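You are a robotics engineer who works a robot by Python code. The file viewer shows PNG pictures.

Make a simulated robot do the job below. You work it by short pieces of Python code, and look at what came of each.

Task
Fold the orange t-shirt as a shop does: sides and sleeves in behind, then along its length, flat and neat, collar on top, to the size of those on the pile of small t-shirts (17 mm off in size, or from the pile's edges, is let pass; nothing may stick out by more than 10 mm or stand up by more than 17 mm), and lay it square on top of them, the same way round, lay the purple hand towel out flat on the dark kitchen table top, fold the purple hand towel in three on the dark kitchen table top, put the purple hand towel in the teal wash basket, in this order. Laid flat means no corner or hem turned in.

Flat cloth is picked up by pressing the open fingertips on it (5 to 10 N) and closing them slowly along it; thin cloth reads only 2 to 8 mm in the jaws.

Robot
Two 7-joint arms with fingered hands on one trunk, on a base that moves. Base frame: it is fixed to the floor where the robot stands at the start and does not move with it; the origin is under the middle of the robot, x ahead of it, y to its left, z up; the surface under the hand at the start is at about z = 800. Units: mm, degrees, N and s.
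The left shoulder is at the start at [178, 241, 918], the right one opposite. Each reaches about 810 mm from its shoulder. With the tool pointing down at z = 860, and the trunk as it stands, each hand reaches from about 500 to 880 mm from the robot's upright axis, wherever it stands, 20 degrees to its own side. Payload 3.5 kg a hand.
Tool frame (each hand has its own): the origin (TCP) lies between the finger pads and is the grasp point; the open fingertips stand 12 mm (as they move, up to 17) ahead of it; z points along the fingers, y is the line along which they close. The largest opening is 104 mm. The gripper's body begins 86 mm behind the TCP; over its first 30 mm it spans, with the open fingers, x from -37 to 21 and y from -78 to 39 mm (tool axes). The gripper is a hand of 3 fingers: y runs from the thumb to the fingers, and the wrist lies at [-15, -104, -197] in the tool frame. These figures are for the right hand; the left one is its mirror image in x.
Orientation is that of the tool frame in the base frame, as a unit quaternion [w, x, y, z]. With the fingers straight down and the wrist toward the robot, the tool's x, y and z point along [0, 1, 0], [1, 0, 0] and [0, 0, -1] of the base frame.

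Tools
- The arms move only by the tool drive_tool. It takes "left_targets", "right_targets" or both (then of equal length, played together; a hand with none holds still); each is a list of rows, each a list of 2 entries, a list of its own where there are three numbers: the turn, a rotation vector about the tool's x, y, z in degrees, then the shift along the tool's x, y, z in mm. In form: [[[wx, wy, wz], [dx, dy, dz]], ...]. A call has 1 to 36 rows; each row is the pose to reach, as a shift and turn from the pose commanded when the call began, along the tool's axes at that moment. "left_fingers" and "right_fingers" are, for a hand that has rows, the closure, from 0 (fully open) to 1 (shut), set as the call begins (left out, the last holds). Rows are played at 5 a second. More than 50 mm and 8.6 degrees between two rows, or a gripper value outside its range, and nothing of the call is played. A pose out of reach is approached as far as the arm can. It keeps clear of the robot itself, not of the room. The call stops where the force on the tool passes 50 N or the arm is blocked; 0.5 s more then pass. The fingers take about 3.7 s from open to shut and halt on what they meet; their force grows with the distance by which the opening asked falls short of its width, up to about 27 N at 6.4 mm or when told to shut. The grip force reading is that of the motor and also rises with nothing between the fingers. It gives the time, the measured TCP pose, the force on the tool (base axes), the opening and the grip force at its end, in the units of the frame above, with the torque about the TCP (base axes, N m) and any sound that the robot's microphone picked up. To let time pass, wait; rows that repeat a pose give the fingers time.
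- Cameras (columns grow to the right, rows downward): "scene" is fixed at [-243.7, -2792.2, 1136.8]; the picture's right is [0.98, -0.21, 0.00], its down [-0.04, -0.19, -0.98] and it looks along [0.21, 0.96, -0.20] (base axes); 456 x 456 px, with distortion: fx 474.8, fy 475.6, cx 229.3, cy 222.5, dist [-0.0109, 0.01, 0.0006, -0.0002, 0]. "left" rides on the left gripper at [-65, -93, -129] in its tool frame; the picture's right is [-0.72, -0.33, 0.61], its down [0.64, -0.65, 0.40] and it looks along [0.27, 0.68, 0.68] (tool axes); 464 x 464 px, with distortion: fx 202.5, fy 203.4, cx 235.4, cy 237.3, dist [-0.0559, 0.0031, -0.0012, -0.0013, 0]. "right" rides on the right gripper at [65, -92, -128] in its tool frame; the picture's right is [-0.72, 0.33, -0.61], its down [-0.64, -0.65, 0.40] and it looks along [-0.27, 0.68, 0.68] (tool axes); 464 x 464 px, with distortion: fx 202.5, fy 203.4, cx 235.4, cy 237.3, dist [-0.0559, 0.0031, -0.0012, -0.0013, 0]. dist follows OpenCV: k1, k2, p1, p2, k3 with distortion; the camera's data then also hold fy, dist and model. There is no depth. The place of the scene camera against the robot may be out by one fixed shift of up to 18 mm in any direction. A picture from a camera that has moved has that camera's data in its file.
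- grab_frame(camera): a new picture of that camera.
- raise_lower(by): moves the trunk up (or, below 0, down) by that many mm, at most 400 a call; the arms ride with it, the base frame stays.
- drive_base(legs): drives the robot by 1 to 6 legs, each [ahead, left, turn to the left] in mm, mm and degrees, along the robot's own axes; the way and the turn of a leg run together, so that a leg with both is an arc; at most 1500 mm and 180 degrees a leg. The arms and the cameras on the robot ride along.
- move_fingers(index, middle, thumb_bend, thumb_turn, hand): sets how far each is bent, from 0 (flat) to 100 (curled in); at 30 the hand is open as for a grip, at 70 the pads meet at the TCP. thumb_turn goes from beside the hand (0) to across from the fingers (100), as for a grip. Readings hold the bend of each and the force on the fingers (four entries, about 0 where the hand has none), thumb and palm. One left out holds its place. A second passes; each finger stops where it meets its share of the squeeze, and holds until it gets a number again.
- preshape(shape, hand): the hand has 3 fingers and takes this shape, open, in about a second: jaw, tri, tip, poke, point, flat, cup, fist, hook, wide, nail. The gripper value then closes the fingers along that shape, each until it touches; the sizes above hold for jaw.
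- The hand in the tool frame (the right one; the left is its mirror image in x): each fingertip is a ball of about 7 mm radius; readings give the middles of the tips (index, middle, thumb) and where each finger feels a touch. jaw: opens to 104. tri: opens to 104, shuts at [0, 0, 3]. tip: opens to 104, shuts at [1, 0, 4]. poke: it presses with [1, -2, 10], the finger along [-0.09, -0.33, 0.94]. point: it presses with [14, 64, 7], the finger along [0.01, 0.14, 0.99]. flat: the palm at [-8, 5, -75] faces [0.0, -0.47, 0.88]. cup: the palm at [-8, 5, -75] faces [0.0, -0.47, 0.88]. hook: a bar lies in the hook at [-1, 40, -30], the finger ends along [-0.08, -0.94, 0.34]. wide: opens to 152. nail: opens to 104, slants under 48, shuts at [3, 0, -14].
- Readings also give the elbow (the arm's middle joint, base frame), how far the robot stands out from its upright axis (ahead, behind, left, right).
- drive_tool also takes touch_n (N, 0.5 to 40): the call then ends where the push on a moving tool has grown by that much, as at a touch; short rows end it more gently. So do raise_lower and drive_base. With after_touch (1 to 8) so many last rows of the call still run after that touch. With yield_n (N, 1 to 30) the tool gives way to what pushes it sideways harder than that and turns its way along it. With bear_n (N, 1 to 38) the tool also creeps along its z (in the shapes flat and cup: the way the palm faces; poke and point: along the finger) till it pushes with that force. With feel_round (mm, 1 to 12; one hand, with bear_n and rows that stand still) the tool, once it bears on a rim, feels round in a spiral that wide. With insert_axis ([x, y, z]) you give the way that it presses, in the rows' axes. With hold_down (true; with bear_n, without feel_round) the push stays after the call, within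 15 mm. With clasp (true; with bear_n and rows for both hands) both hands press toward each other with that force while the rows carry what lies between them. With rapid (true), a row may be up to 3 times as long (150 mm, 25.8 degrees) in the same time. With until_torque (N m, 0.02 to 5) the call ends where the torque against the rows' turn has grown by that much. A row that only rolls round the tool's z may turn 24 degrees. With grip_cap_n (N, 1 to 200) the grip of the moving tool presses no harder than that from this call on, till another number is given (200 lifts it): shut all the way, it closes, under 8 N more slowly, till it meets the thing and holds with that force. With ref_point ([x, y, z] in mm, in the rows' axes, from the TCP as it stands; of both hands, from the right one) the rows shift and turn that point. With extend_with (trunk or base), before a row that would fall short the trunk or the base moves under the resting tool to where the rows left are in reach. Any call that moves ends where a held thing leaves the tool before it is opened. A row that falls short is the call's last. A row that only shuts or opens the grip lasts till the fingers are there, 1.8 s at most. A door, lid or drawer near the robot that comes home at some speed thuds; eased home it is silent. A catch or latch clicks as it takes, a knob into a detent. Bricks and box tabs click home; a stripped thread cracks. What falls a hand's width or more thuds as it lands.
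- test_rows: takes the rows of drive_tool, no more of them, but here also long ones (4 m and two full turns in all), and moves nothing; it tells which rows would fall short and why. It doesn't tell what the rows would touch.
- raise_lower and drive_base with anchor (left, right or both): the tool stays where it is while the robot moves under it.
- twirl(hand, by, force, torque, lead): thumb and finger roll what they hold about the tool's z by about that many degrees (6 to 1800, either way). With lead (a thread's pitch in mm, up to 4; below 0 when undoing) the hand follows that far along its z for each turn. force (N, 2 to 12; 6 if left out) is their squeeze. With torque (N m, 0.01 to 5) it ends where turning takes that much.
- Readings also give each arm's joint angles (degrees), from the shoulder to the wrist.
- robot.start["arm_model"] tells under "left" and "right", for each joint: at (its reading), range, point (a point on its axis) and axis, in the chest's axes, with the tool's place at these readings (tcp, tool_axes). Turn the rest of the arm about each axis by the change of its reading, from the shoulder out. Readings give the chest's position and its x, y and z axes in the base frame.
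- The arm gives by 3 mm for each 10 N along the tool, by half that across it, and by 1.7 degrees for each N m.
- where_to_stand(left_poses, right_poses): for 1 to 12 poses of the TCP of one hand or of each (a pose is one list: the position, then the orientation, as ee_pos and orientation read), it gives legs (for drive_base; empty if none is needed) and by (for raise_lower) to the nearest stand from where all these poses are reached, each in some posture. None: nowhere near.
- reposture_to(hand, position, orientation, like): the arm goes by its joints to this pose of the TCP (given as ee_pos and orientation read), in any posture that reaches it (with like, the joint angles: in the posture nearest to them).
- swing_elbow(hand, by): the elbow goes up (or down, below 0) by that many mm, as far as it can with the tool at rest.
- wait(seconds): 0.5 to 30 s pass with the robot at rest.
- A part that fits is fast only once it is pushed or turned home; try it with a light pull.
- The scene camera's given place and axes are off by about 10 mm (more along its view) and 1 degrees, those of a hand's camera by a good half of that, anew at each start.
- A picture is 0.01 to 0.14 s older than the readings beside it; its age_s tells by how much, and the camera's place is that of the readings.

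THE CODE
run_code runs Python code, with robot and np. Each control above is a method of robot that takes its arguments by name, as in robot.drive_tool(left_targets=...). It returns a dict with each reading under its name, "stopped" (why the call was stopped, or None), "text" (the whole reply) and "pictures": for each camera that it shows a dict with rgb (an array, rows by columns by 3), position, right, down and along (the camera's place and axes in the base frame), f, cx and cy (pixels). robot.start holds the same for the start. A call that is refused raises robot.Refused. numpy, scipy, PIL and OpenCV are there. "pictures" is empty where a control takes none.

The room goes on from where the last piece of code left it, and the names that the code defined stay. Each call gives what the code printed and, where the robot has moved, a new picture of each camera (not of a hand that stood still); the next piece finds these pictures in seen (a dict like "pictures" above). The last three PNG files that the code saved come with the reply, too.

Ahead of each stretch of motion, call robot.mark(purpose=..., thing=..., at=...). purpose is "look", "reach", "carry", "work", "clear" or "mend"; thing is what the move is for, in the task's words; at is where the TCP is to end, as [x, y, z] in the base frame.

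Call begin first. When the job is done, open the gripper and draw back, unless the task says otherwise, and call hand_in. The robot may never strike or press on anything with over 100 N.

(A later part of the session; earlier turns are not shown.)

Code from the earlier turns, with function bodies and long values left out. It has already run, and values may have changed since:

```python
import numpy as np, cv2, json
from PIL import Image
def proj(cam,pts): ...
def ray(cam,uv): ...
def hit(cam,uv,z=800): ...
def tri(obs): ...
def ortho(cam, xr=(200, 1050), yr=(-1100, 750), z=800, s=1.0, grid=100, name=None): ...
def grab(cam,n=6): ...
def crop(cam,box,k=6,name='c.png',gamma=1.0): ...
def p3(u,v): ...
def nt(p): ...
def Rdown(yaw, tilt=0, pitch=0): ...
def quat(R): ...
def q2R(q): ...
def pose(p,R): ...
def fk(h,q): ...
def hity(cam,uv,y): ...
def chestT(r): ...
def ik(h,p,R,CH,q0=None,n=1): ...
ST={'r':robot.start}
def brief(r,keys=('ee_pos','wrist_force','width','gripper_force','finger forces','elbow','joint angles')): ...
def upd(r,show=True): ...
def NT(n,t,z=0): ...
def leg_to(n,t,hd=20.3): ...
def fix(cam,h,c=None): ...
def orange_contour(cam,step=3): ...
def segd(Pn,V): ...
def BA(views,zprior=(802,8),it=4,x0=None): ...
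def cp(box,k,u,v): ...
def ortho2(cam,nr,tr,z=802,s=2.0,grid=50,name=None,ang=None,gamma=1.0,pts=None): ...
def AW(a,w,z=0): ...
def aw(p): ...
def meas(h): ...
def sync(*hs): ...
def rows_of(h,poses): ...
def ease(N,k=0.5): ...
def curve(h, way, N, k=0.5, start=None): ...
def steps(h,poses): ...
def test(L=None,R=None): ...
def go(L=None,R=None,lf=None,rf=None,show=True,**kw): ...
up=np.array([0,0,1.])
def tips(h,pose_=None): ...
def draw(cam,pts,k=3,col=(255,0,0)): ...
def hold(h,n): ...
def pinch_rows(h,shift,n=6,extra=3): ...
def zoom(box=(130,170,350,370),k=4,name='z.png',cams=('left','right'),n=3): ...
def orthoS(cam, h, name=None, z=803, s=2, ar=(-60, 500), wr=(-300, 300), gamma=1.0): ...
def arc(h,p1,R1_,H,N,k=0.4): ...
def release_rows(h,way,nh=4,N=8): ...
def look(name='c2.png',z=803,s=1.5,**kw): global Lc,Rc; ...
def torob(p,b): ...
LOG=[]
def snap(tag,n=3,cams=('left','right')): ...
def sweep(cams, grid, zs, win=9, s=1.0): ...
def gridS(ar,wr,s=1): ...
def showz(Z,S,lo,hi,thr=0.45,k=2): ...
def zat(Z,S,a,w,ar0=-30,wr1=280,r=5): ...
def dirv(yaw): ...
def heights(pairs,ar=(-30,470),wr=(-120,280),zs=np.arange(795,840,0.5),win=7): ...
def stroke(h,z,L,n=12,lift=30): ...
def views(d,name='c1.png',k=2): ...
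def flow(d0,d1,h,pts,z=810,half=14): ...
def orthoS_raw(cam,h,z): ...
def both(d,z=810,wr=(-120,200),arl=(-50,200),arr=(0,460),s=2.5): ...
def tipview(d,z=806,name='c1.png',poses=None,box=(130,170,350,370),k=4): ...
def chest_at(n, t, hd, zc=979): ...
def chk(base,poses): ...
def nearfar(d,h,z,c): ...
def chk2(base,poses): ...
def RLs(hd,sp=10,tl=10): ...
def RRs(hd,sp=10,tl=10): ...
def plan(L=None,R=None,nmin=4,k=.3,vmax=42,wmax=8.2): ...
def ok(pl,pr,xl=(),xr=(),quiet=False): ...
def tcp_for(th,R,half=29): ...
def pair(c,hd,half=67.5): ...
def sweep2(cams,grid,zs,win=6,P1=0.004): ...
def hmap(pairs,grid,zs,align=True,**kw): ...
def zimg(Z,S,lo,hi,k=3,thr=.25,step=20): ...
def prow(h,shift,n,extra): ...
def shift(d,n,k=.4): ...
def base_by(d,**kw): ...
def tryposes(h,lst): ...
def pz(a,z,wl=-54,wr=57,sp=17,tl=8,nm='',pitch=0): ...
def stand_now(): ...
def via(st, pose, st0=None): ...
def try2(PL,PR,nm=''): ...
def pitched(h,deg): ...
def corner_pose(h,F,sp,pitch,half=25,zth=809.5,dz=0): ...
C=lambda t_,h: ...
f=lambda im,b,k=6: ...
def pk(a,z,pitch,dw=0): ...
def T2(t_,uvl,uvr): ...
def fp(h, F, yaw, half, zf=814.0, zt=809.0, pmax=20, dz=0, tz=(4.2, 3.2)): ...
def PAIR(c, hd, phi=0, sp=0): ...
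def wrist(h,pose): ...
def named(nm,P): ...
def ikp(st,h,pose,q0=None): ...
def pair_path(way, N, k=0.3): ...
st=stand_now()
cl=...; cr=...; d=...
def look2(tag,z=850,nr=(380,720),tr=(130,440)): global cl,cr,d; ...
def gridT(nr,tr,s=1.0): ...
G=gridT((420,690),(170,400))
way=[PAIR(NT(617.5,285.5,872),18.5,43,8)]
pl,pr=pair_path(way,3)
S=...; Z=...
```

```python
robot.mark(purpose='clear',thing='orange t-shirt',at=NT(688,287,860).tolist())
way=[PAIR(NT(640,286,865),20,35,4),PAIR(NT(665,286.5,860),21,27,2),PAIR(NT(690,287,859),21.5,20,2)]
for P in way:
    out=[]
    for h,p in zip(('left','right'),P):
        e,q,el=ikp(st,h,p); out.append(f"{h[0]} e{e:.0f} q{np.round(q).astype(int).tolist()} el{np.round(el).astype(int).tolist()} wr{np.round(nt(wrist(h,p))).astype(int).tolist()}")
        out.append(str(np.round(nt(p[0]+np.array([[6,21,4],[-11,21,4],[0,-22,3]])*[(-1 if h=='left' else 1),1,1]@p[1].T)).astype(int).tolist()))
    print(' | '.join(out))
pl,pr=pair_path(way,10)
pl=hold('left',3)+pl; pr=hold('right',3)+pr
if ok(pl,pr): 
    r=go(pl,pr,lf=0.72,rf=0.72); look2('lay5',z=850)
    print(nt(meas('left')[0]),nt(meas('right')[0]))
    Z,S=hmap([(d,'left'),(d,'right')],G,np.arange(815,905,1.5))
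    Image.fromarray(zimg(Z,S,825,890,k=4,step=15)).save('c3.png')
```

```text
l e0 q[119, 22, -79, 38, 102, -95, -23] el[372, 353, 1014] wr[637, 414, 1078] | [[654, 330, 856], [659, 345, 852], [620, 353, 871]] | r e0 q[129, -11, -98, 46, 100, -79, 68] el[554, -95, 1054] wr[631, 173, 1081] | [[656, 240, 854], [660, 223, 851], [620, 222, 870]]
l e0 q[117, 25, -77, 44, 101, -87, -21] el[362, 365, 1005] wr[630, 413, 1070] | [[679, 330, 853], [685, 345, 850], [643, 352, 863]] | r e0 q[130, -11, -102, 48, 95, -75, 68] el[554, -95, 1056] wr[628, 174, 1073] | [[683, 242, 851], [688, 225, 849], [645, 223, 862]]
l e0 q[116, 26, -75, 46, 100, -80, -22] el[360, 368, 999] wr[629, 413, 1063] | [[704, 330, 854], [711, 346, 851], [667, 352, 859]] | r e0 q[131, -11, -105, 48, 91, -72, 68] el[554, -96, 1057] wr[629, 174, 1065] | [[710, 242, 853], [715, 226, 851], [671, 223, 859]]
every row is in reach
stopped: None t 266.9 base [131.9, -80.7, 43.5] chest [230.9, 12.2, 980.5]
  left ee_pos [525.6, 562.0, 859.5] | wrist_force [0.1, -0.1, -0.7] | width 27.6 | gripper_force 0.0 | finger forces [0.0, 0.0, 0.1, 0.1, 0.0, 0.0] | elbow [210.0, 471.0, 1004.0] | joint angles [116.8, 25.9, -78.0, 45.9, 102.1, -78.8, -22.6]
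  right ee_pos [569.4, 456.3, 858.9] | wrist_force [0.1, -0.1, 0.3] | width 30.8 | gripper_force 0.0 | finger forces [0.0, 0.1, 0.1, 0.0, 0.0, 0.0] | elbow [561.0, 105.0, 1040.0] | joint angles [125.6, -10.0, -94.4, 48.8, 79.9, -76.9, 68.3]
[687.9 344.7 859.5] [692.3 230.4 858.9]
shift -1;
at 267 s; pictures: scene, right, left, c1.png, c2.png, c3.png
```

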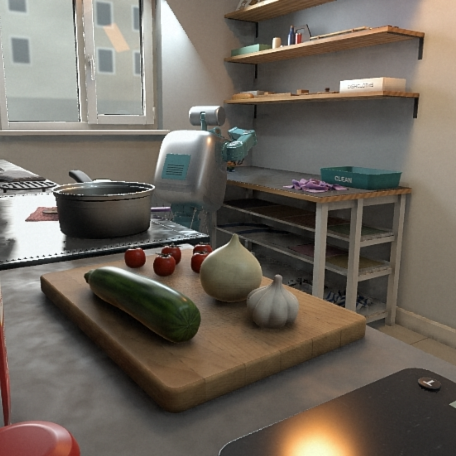

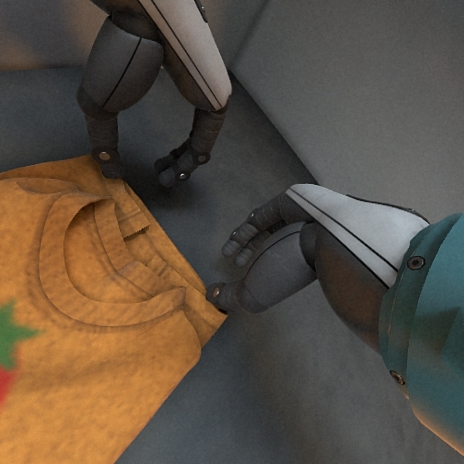

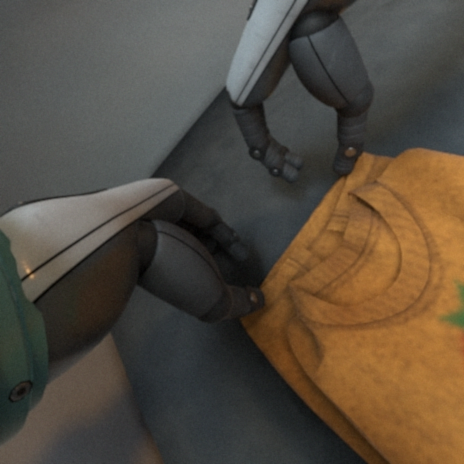

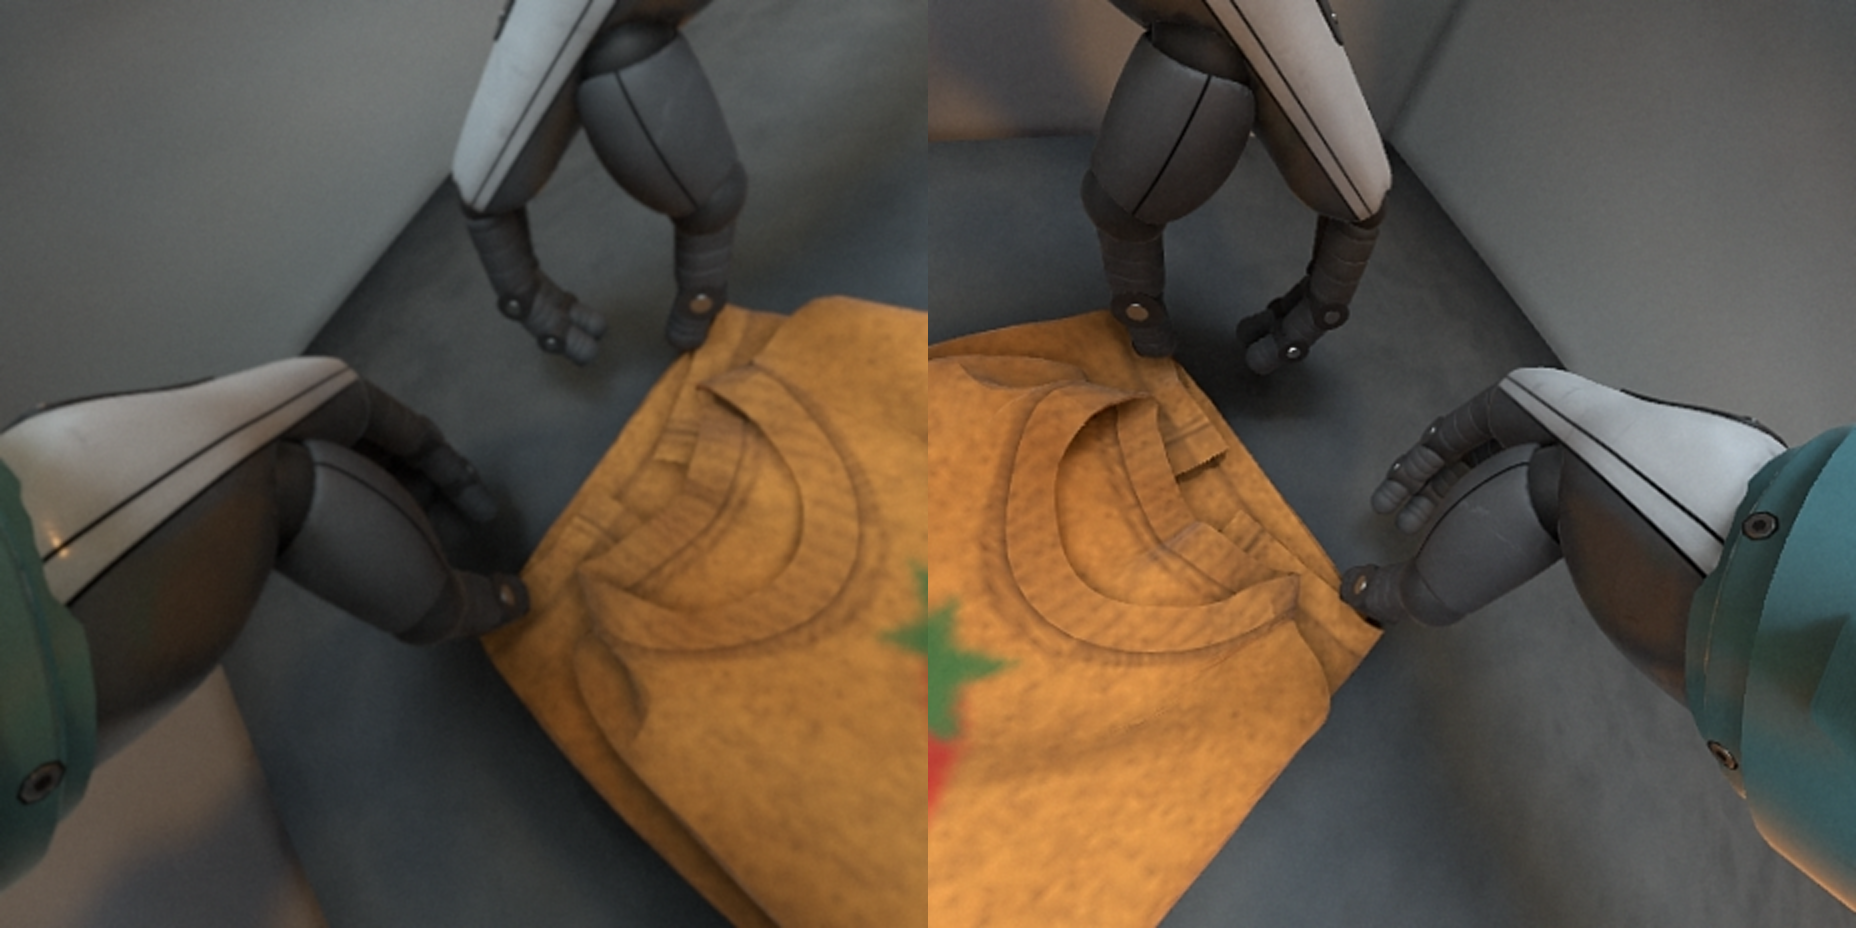

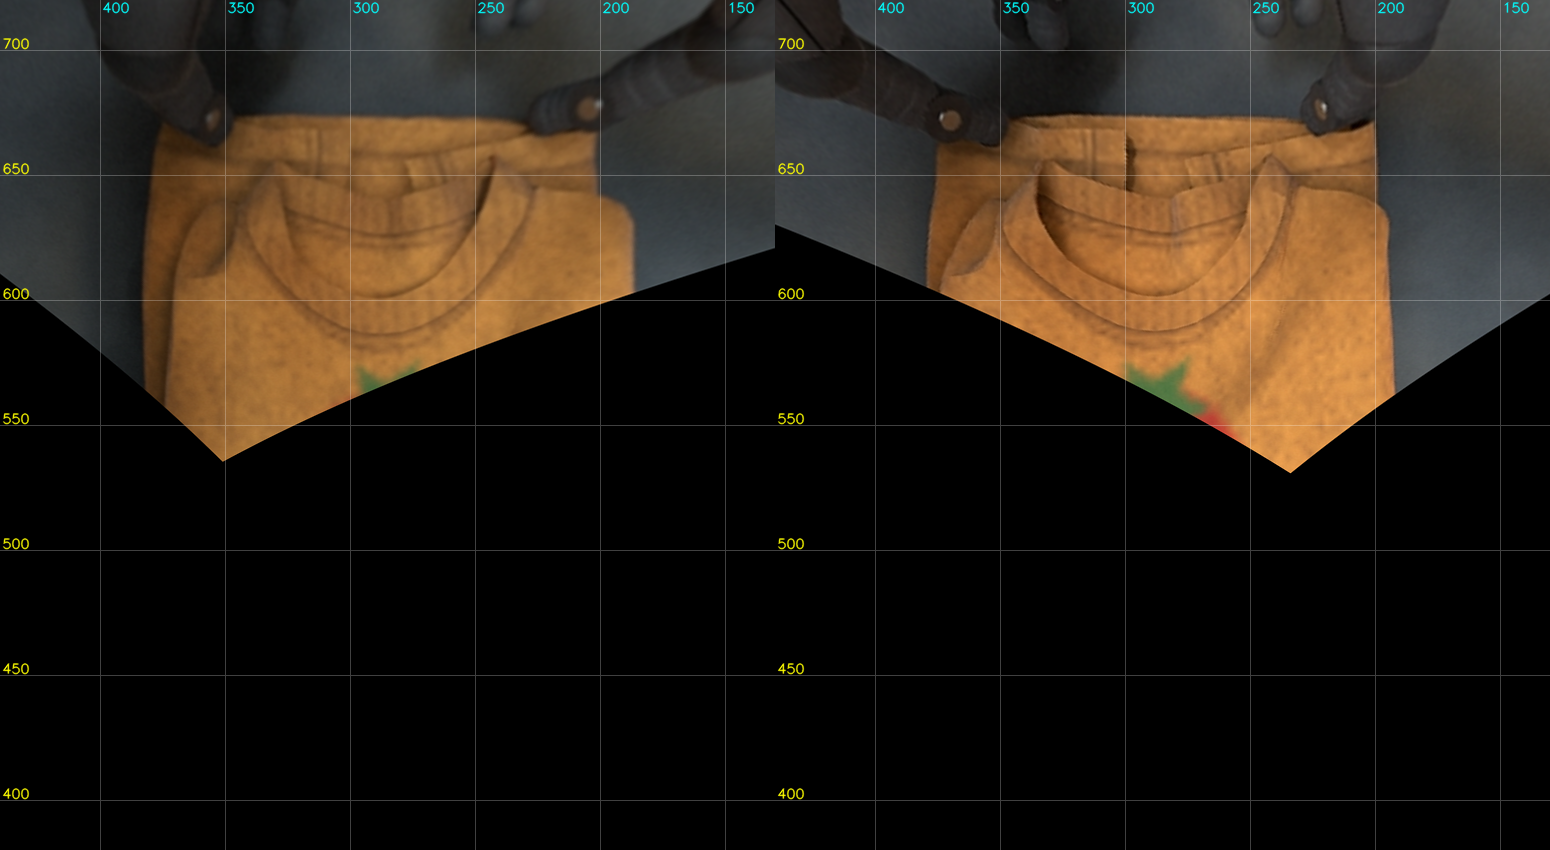

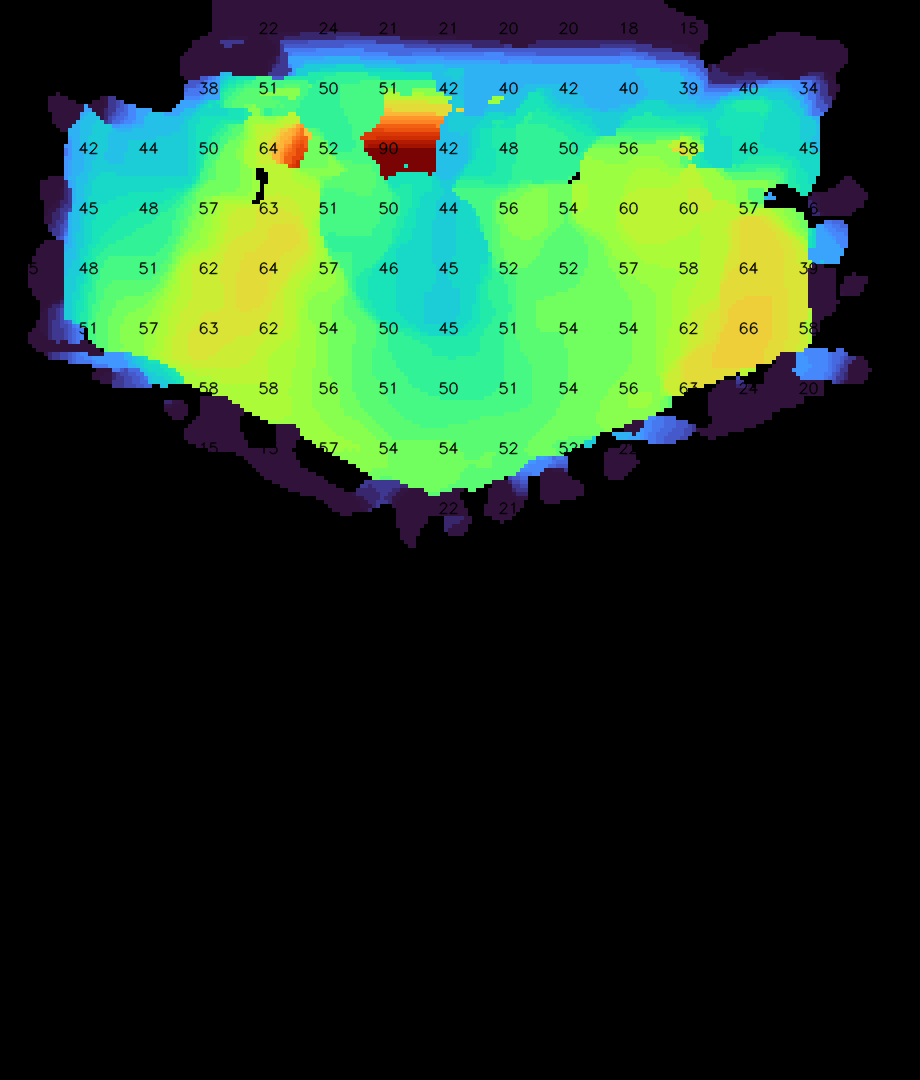

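```python
robot.mark(purpose='reach',thing='orange t-shirt shoulders',at=NT(618,286,912).tolist())
way=[PAIR(NT(688,287,884),21.5,22,2),PAIR(NT(660,286.5,906),21.5,29,2),PAIR(NT(615,286,915),21.5,39,2)]
pl,pr=pair_path(way,8)
if ok(pl,pr): 
    r=go(pl,pr); look2('lay6',z=855)
    print(nt(meas('left')[0]),nt(meas('right')[0]),nt(cl['position']),nt(cr['position']))
    Z,S=hmap([(d,'left'),(d,'right')],G,np.arange(815,905,1.5))
    Image.fromarray(zimg(Z,S,825,890,k=4,step=15)).save('c3.png')
```

```text
every row is in reach
stopped: None t 269.1 base [131.9, -80.7, 43.5] chest [231.1, 12.2, 980.4]
  left ee_pos [456.3, 534.6, 915.4] | wrist_force [-0.6, -0.4, -2.8] | width 27.6 | gripper_force 0.0 | finger forces [0.1, 0.1, 0.0, 0.0, 0.0, 0.0] | elbow [220.0, 459.0, 1040.0] | joint angles [124.1, 22.9, -78.5, 39.2, 103.0, -103.1, -17.9]
  right ee_pos [499.8, 428.7, 914.2] | wrist_force [2.0, -0.3, 0.5] | width 30.8 | gripper_force 0.1 | finger forces [0.0, 0.0, 0.1, 0.0, 0.0, 0.0] | elbow [543.0, 110.0, 1057.0] | joint angles [128.2, -13.2, -82.1, 41.0, 91.9, -90.5, 65.3]
[613.4 343.1 915.4] [617.5 228.7 914.2] [ 581.4  334.1 1078.3] [ 581.8  251.4 1086.2]
shift -1;
at 269 s; pictures: scene, right, left, c1.png, c2.png, c3.png
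```

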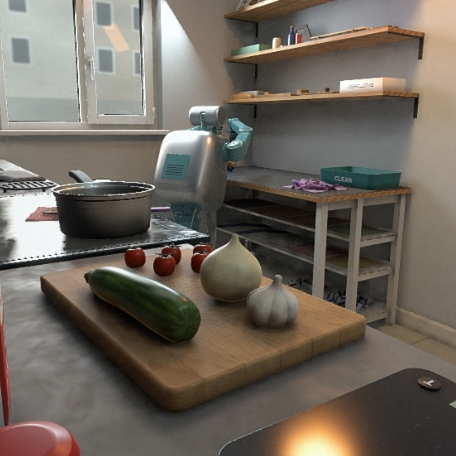

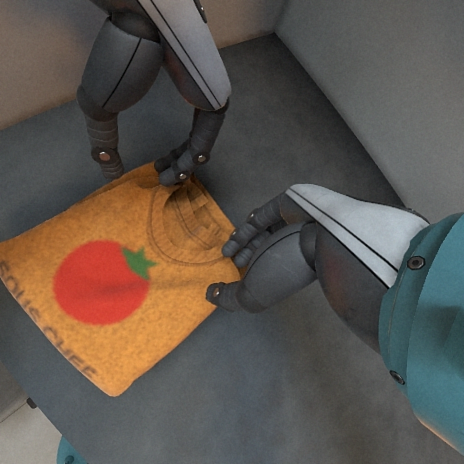

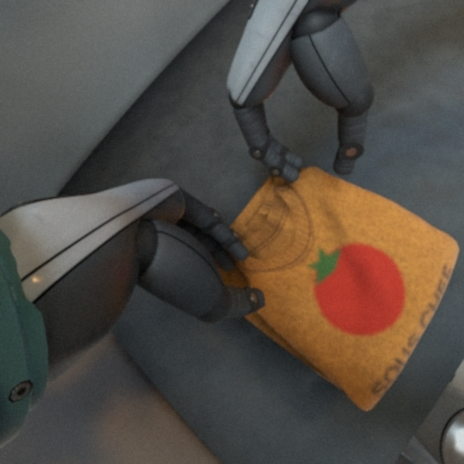

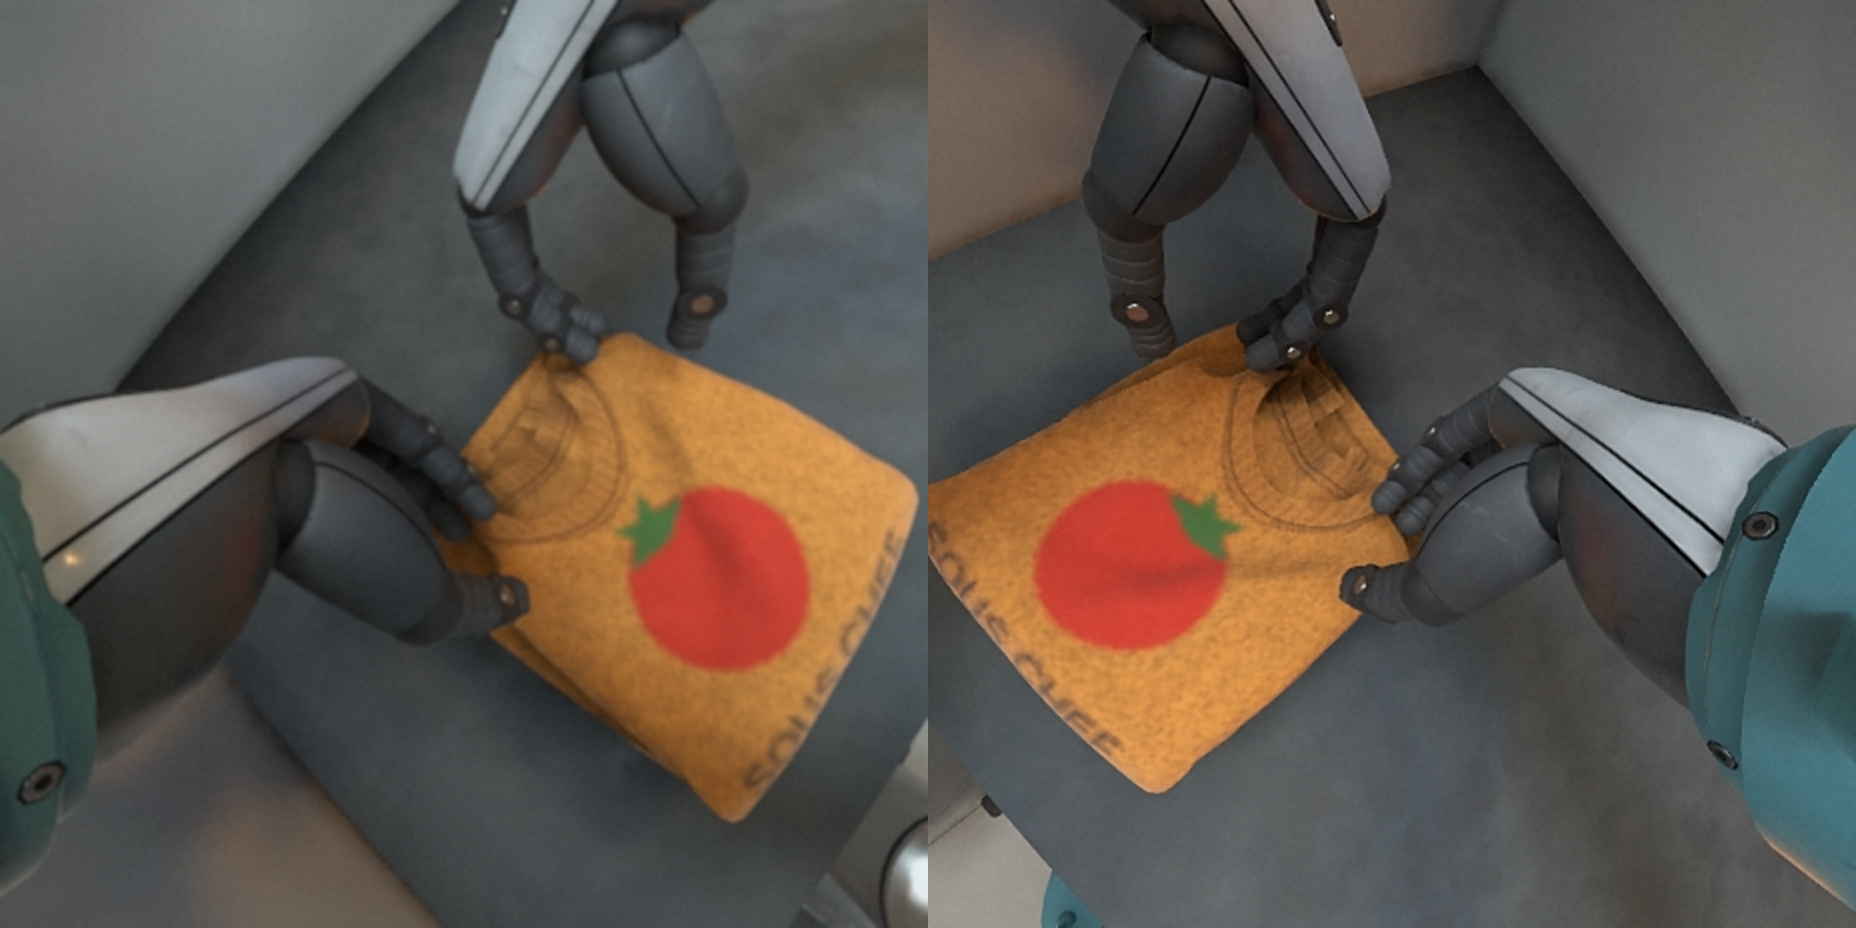

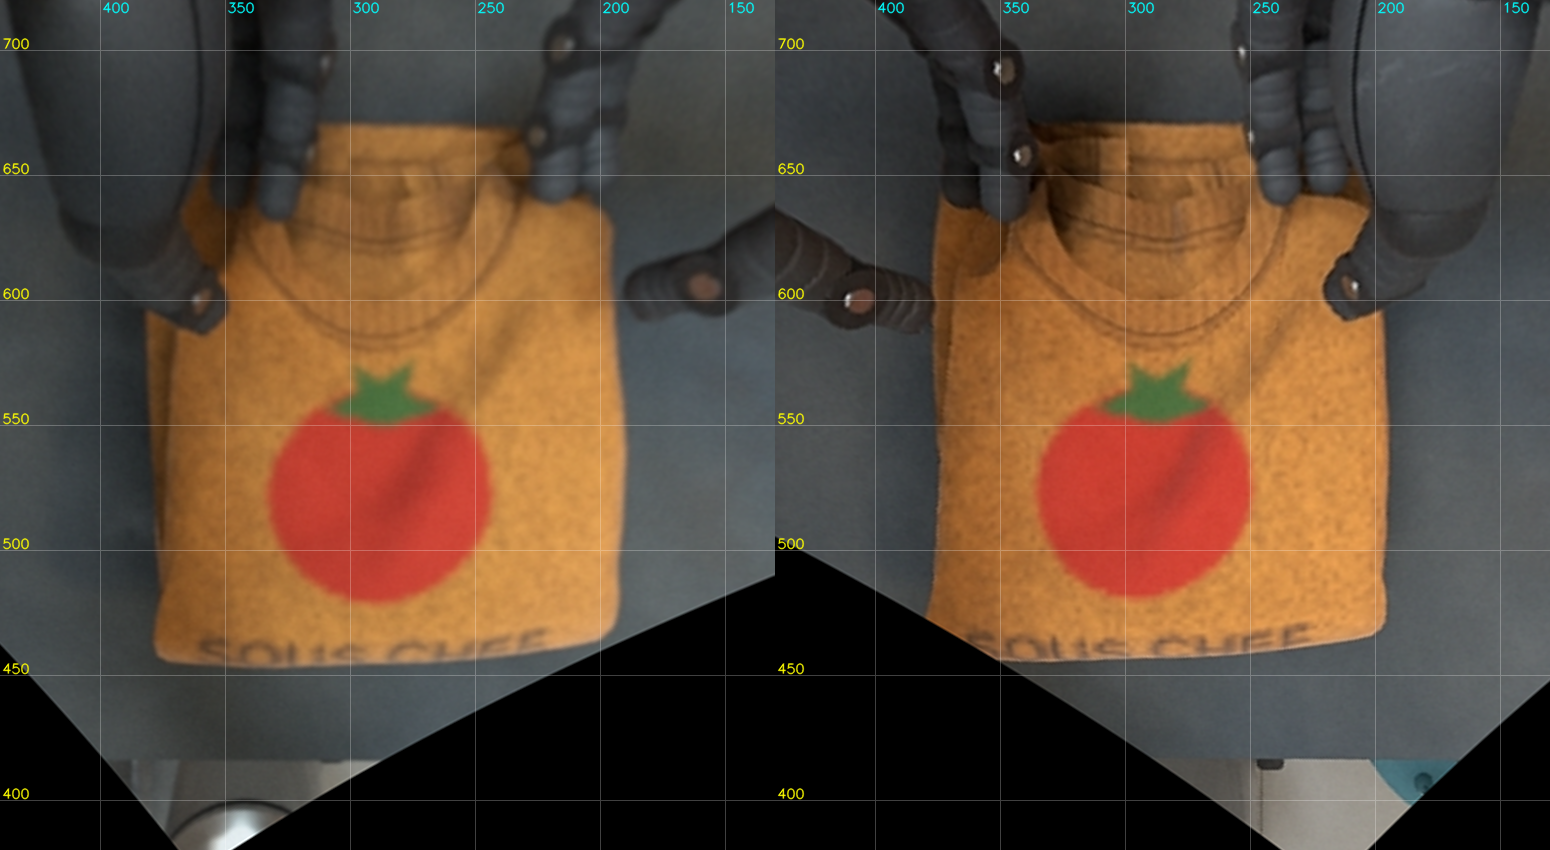

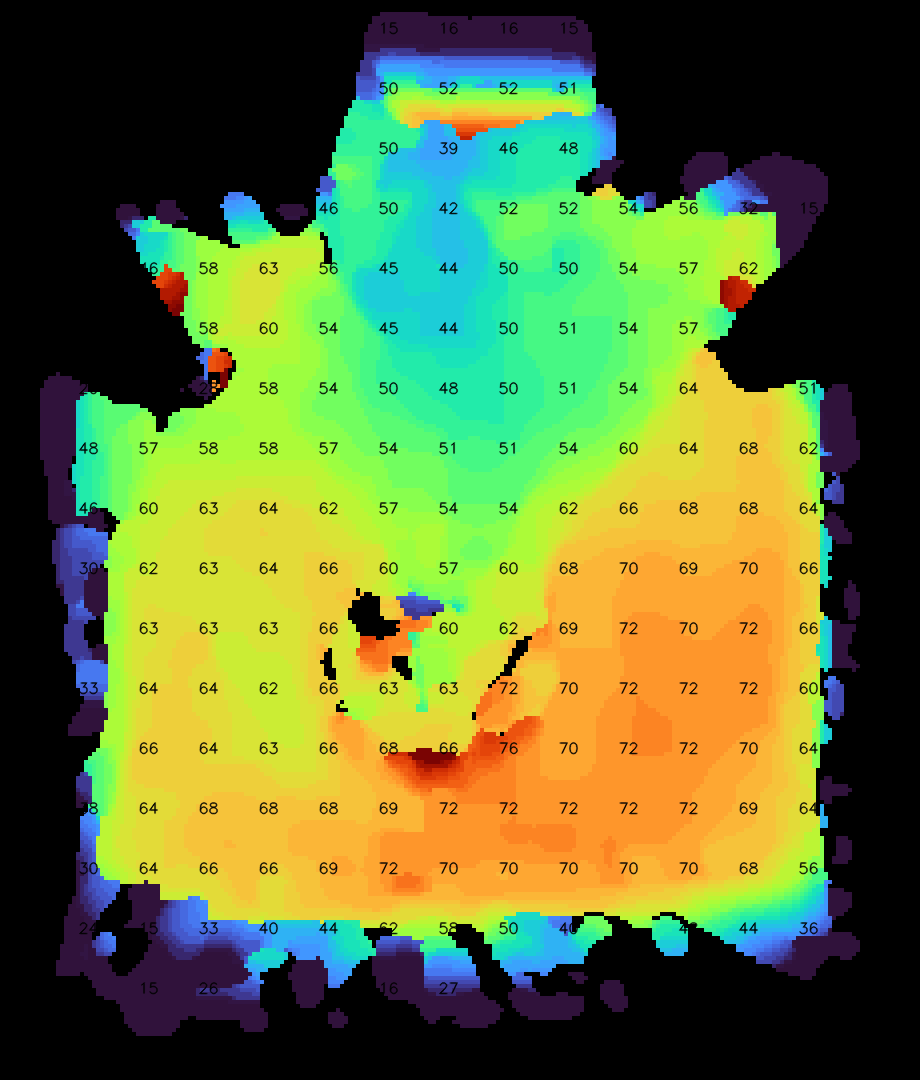

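```python
d5=[x for x in LOG if x['tag']=='lay5'][-1]
c5l,c5r=fix(d5['left'],'left'),fix(d5['right'],'right')
a=ortho2(c5l,(570,690),(300,400),z=856,s=7,grid=10); b=ortho2(c5r,(570,690),(300,400),z=856,s=7,grid=10)
Image.fromarray(np.hstack([a,b])).save('c1.png')
a=ortho2(c5l,(570,690),(175,275),z=856,s=7,grid=10); b=ortho2(c5r,(570,690),(175,275),z=856,s=7,grid=10)
Image.fromarray(np.hstack([a,b])).save('c2.png')
G2=gridT((580,690),(180,395),s=1.0)
Z,S=hmap([(d5,'left'),(d5,'right')],G2,np.arange(825,880,1.0))
Image.fromarray(zimg(Z,S,835,870,k=7,step=8)).save('c3.png')
```

```text
shift -1;
at 269 s; pictures: c1.png, c2.png, c3.png
```

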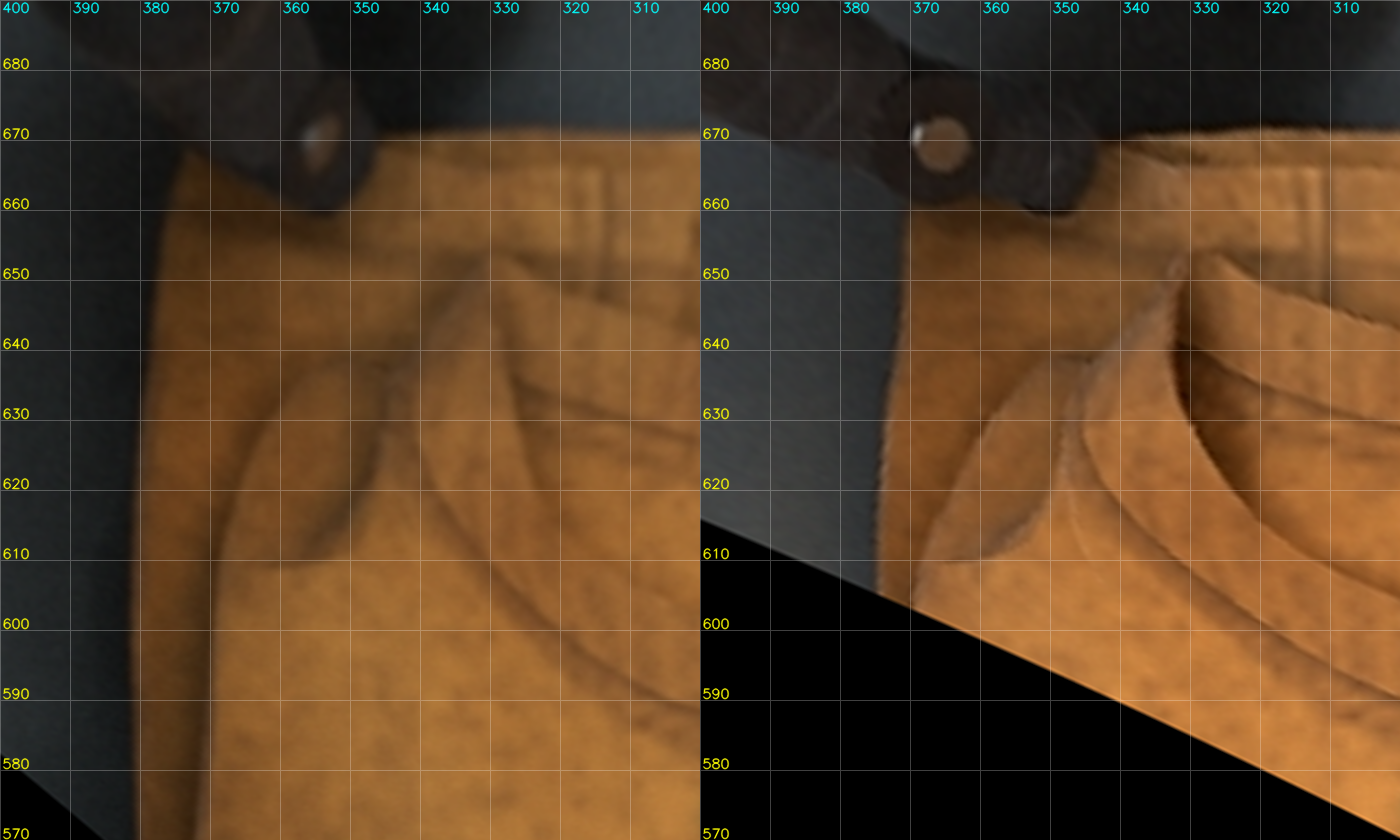

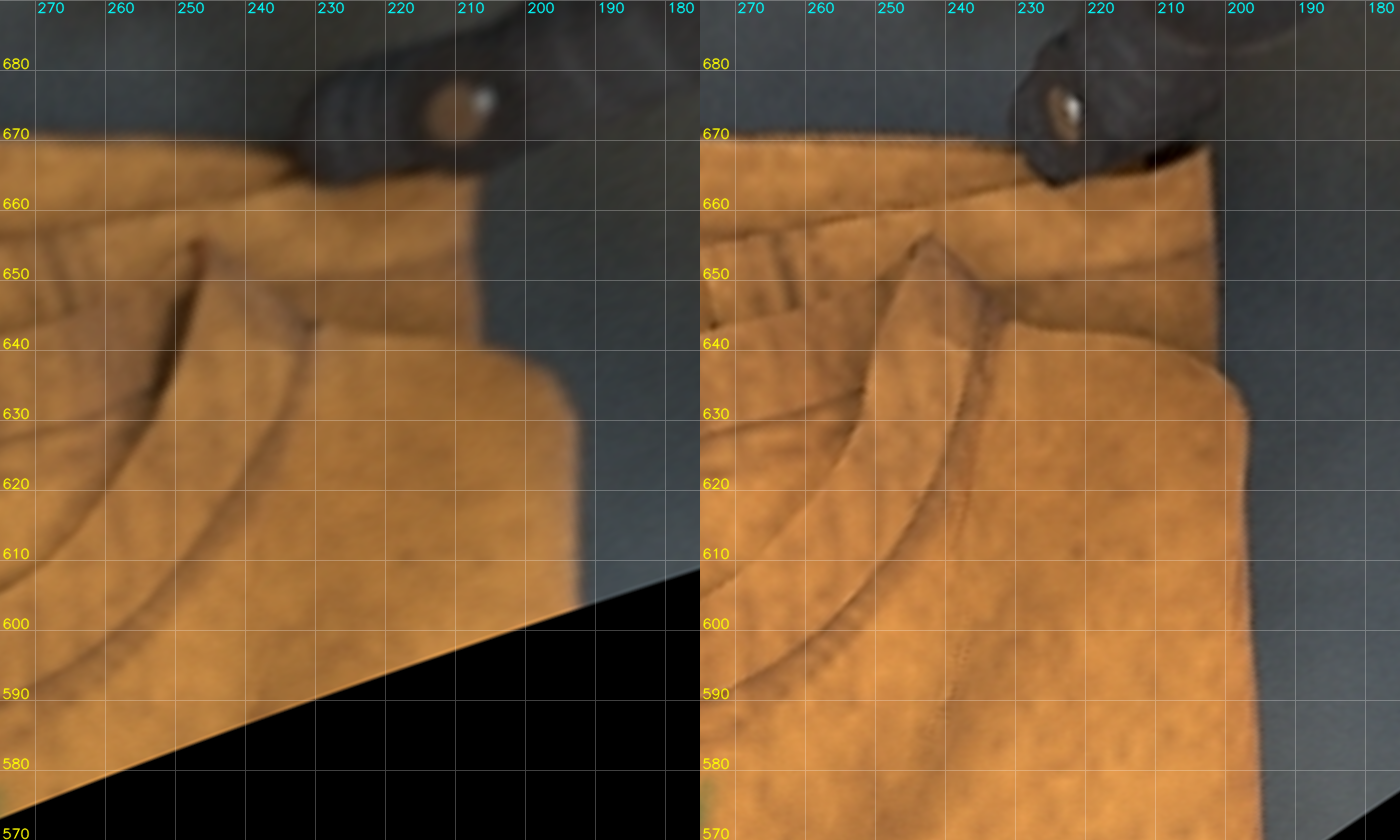

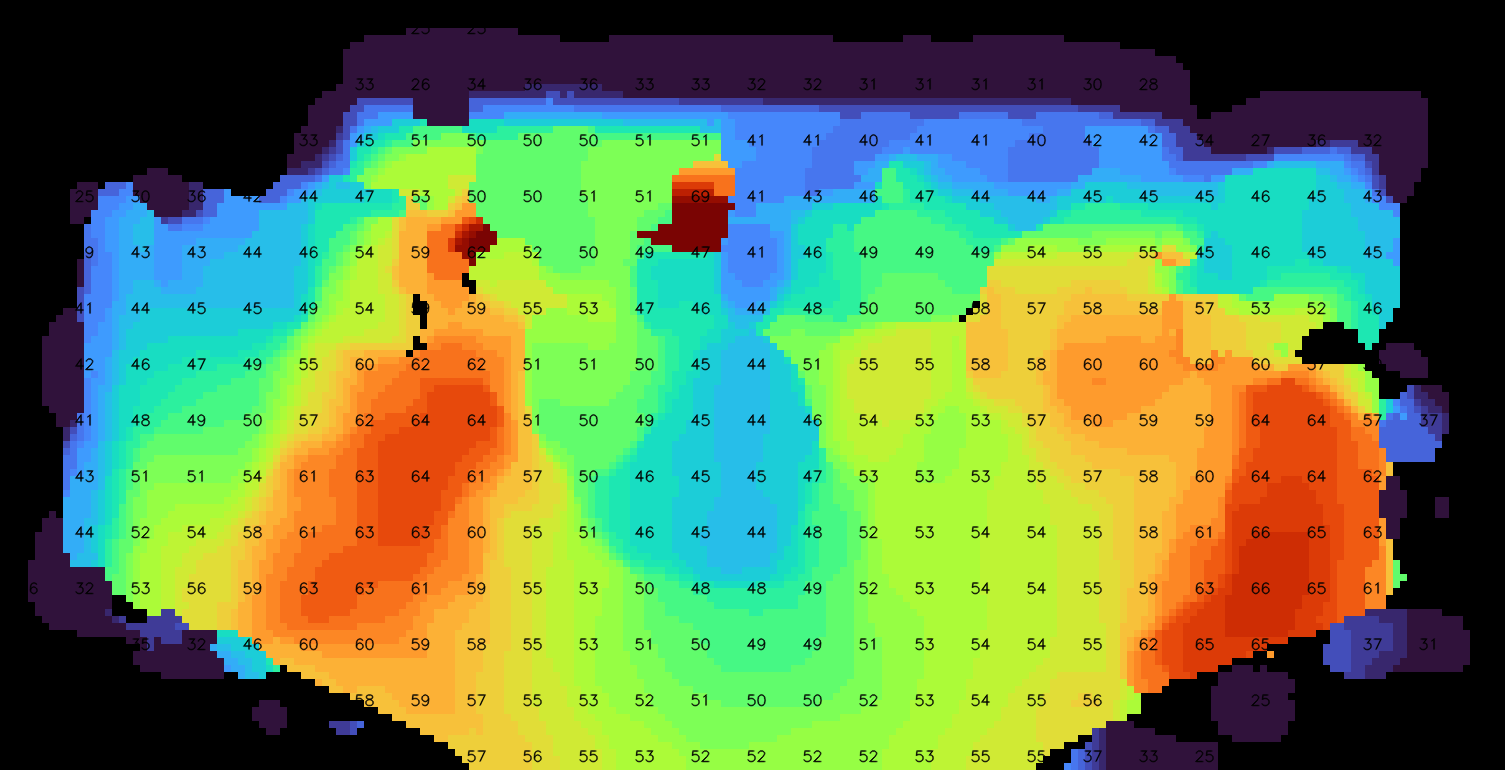

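```python
def ang(h):
    R=meas(h)[1]; return np.degrees(np.arctan2(R[1,1],R[0,1])), np.round(R[:,2],3)
print(ang('left'),ang('right'), ST['r']['left_fingertips'],ST['r']['right_fingertips'])
def by_thumb(h,T,R,zmid):
    ft=np.array(ST['r'][h+'_fingertips']); p=NT(T[0],T[1])-R@ft[2]; p[2]=zmid-(R@ft[1])[2]; return p,R
for tl in(-3,3):
    print(tl,np.round(Rdown(16,tl,6)[:,2],3))
RL=Rdown(16,-3,7); RR=Rdown(36,3,7)
PL=by_thumb('left',(605,360),RL,856.5); PR=by_thumb('right',(612,209),RR,857.5)
for h,P in(('left',PL),('right',PR)):
    print(h,np.round(nt(P[0]),1),np.round(nt(tips(h,P)),1).tolist(),'wr',np.round(nt(wrist(h,P))),[np.round(x) for x in ikp(st,h,P)])
print(np.round(nt(wrist('left',meas('left')))),np.round(nt(wrist('right',meas('right')))))
```

```text
(np.float64(-4.287273943885899), array([-0.4, -0.2, -0.9])) (np.float64(39.75460949358567), array([-0.5, -0.1, -0.9])) [[-5.2, 20.3, 3.5], [11.4, 22.2, 3.6], [-0.8, -22.2, 3.1]] [[6.4, 21.8, 4.5], [-10.9, 20.9, 3.5], [-0.8, -23.3, 3.1]]
-3 [-0.1 -0.1 -1. ]
3 [-0.1  0.  -1. ]
left [627.4 359.1 863.4] [[646.7, 352.2, 857.7], [649.8, 368.5, 856.5], [605.0, 360.0, 863.0]] wr [ 550.  391. 1071.] [np.float64(0.0), array([115.,  44., -76.,  81.,  88., -76.,  10.]), array([284., 427., 992.])]
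right [634.4 216.1 864.1] [[652.9, 228.3, 857.3], [656.8, 211.4, 857.5], [612.0, 209.0, 863.8]] wr [ 565.  170. 1071.] [np.float64(0.0), array([128.,  -7., -92.,  66.,  77., -85.,  82.]), array([ 567., -110., 1050.])]
[ 625.  413. 1127.] [ 624.  174. 1130.]
at 269 s; pictures: none, as the robot has not moved
```

```python
RL=Rdown(12,-5,7); RR=Rdown(37,3,7)
PL=by_thumb('left',(605,359.5),RL,856.5); PR=by_thumb('right',(612,209),RR,857.5)
for h,P in(('left',PL),('right',PR)):
    print(h,np.round(nt(P[0]),1),np.round(nt(tips(h,P)),1).tolist(),'wr',np.round(nt(wrist(h,P))))
robot.mark(purpose='mend',thing='orange t-shirt shoulders',at=PL[0].tolist())
pl,pr=pair_path([[(PL[0]+up*18+NT(3,0),PL[1]),(PR[0]+up*18+NT(3,0),PR[1])],[PL,PR]],8)
print(steps('left',pl),steps('right',pr))
if ok(pl,pr):
    r=go(pl,pr); d=snap('sh1',3); views(d)
    print(np.round(nt(tips('left')),1),np.round(nt(tips('right')),1))
    zoom(box=(70,110,370,390),k=3,name='c2.png')
```

```text
left [627.3 357.1 863.7] [[646.0, 348.6, 858.3], [650.2, 364.7, 856.5], [605.0, 359.5, 863.4]] wr [ 554.  401. 1070.]
right [634.3 216.5 864.1] [[652.5, 229.0, 857.3], [656.8, 212.2, 857.5], [612.0, 209.0, 863.8]] wr [ 566.  169. 1071.]
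(np.float64(12.463468662556537), np.float64(4.087066257041404)) (np.float64(12.507926548060682), np.float64(3.5226067182371317))
every row is in reach
stopped: None t 271.2 base [131.9, -80.7, 43.5] chest [230.8, 12.1, 980.6]
  left ee_pos [464.2, 552.9, 863.8] | wrist_force [0.0, 0.8, -0.5] | width 27.6 | gripper_force 0.0 | finger forces [0.0, 0.1, 0.1, 0.0, 0.0, 0.1] | elbow [118.0, 499.0, 1001.0] | joint angles [117.4, 44.2, -80.0, 78.2, 94.0, -74.3, 4.4]
  right ee_pos [520.2, 423.3, 863.9] | wrist_force [0.8, -0.4, 0.4] | width 30.8 | gripper_force 0.1 | finger forces [0.0, 0.1, 0.0, 0.0, 0.1, 0.0] | elbow [571.0, 93.0, 1057.0] | joint angles [128.7, -7.0, -94.1, 66.3, 78.4, -83.2, 81.7]
[[645.9 349.  858.2]
 [650.1 365.1 856.5]
 [604.9 359.9 863.6]] [[653.  229.1 857.2]
 [657.3 212.2 857.4]
 [612.5 209.  863.6]]
at 271 s; pictures: scene, right, left, c1.png, c2.png
```

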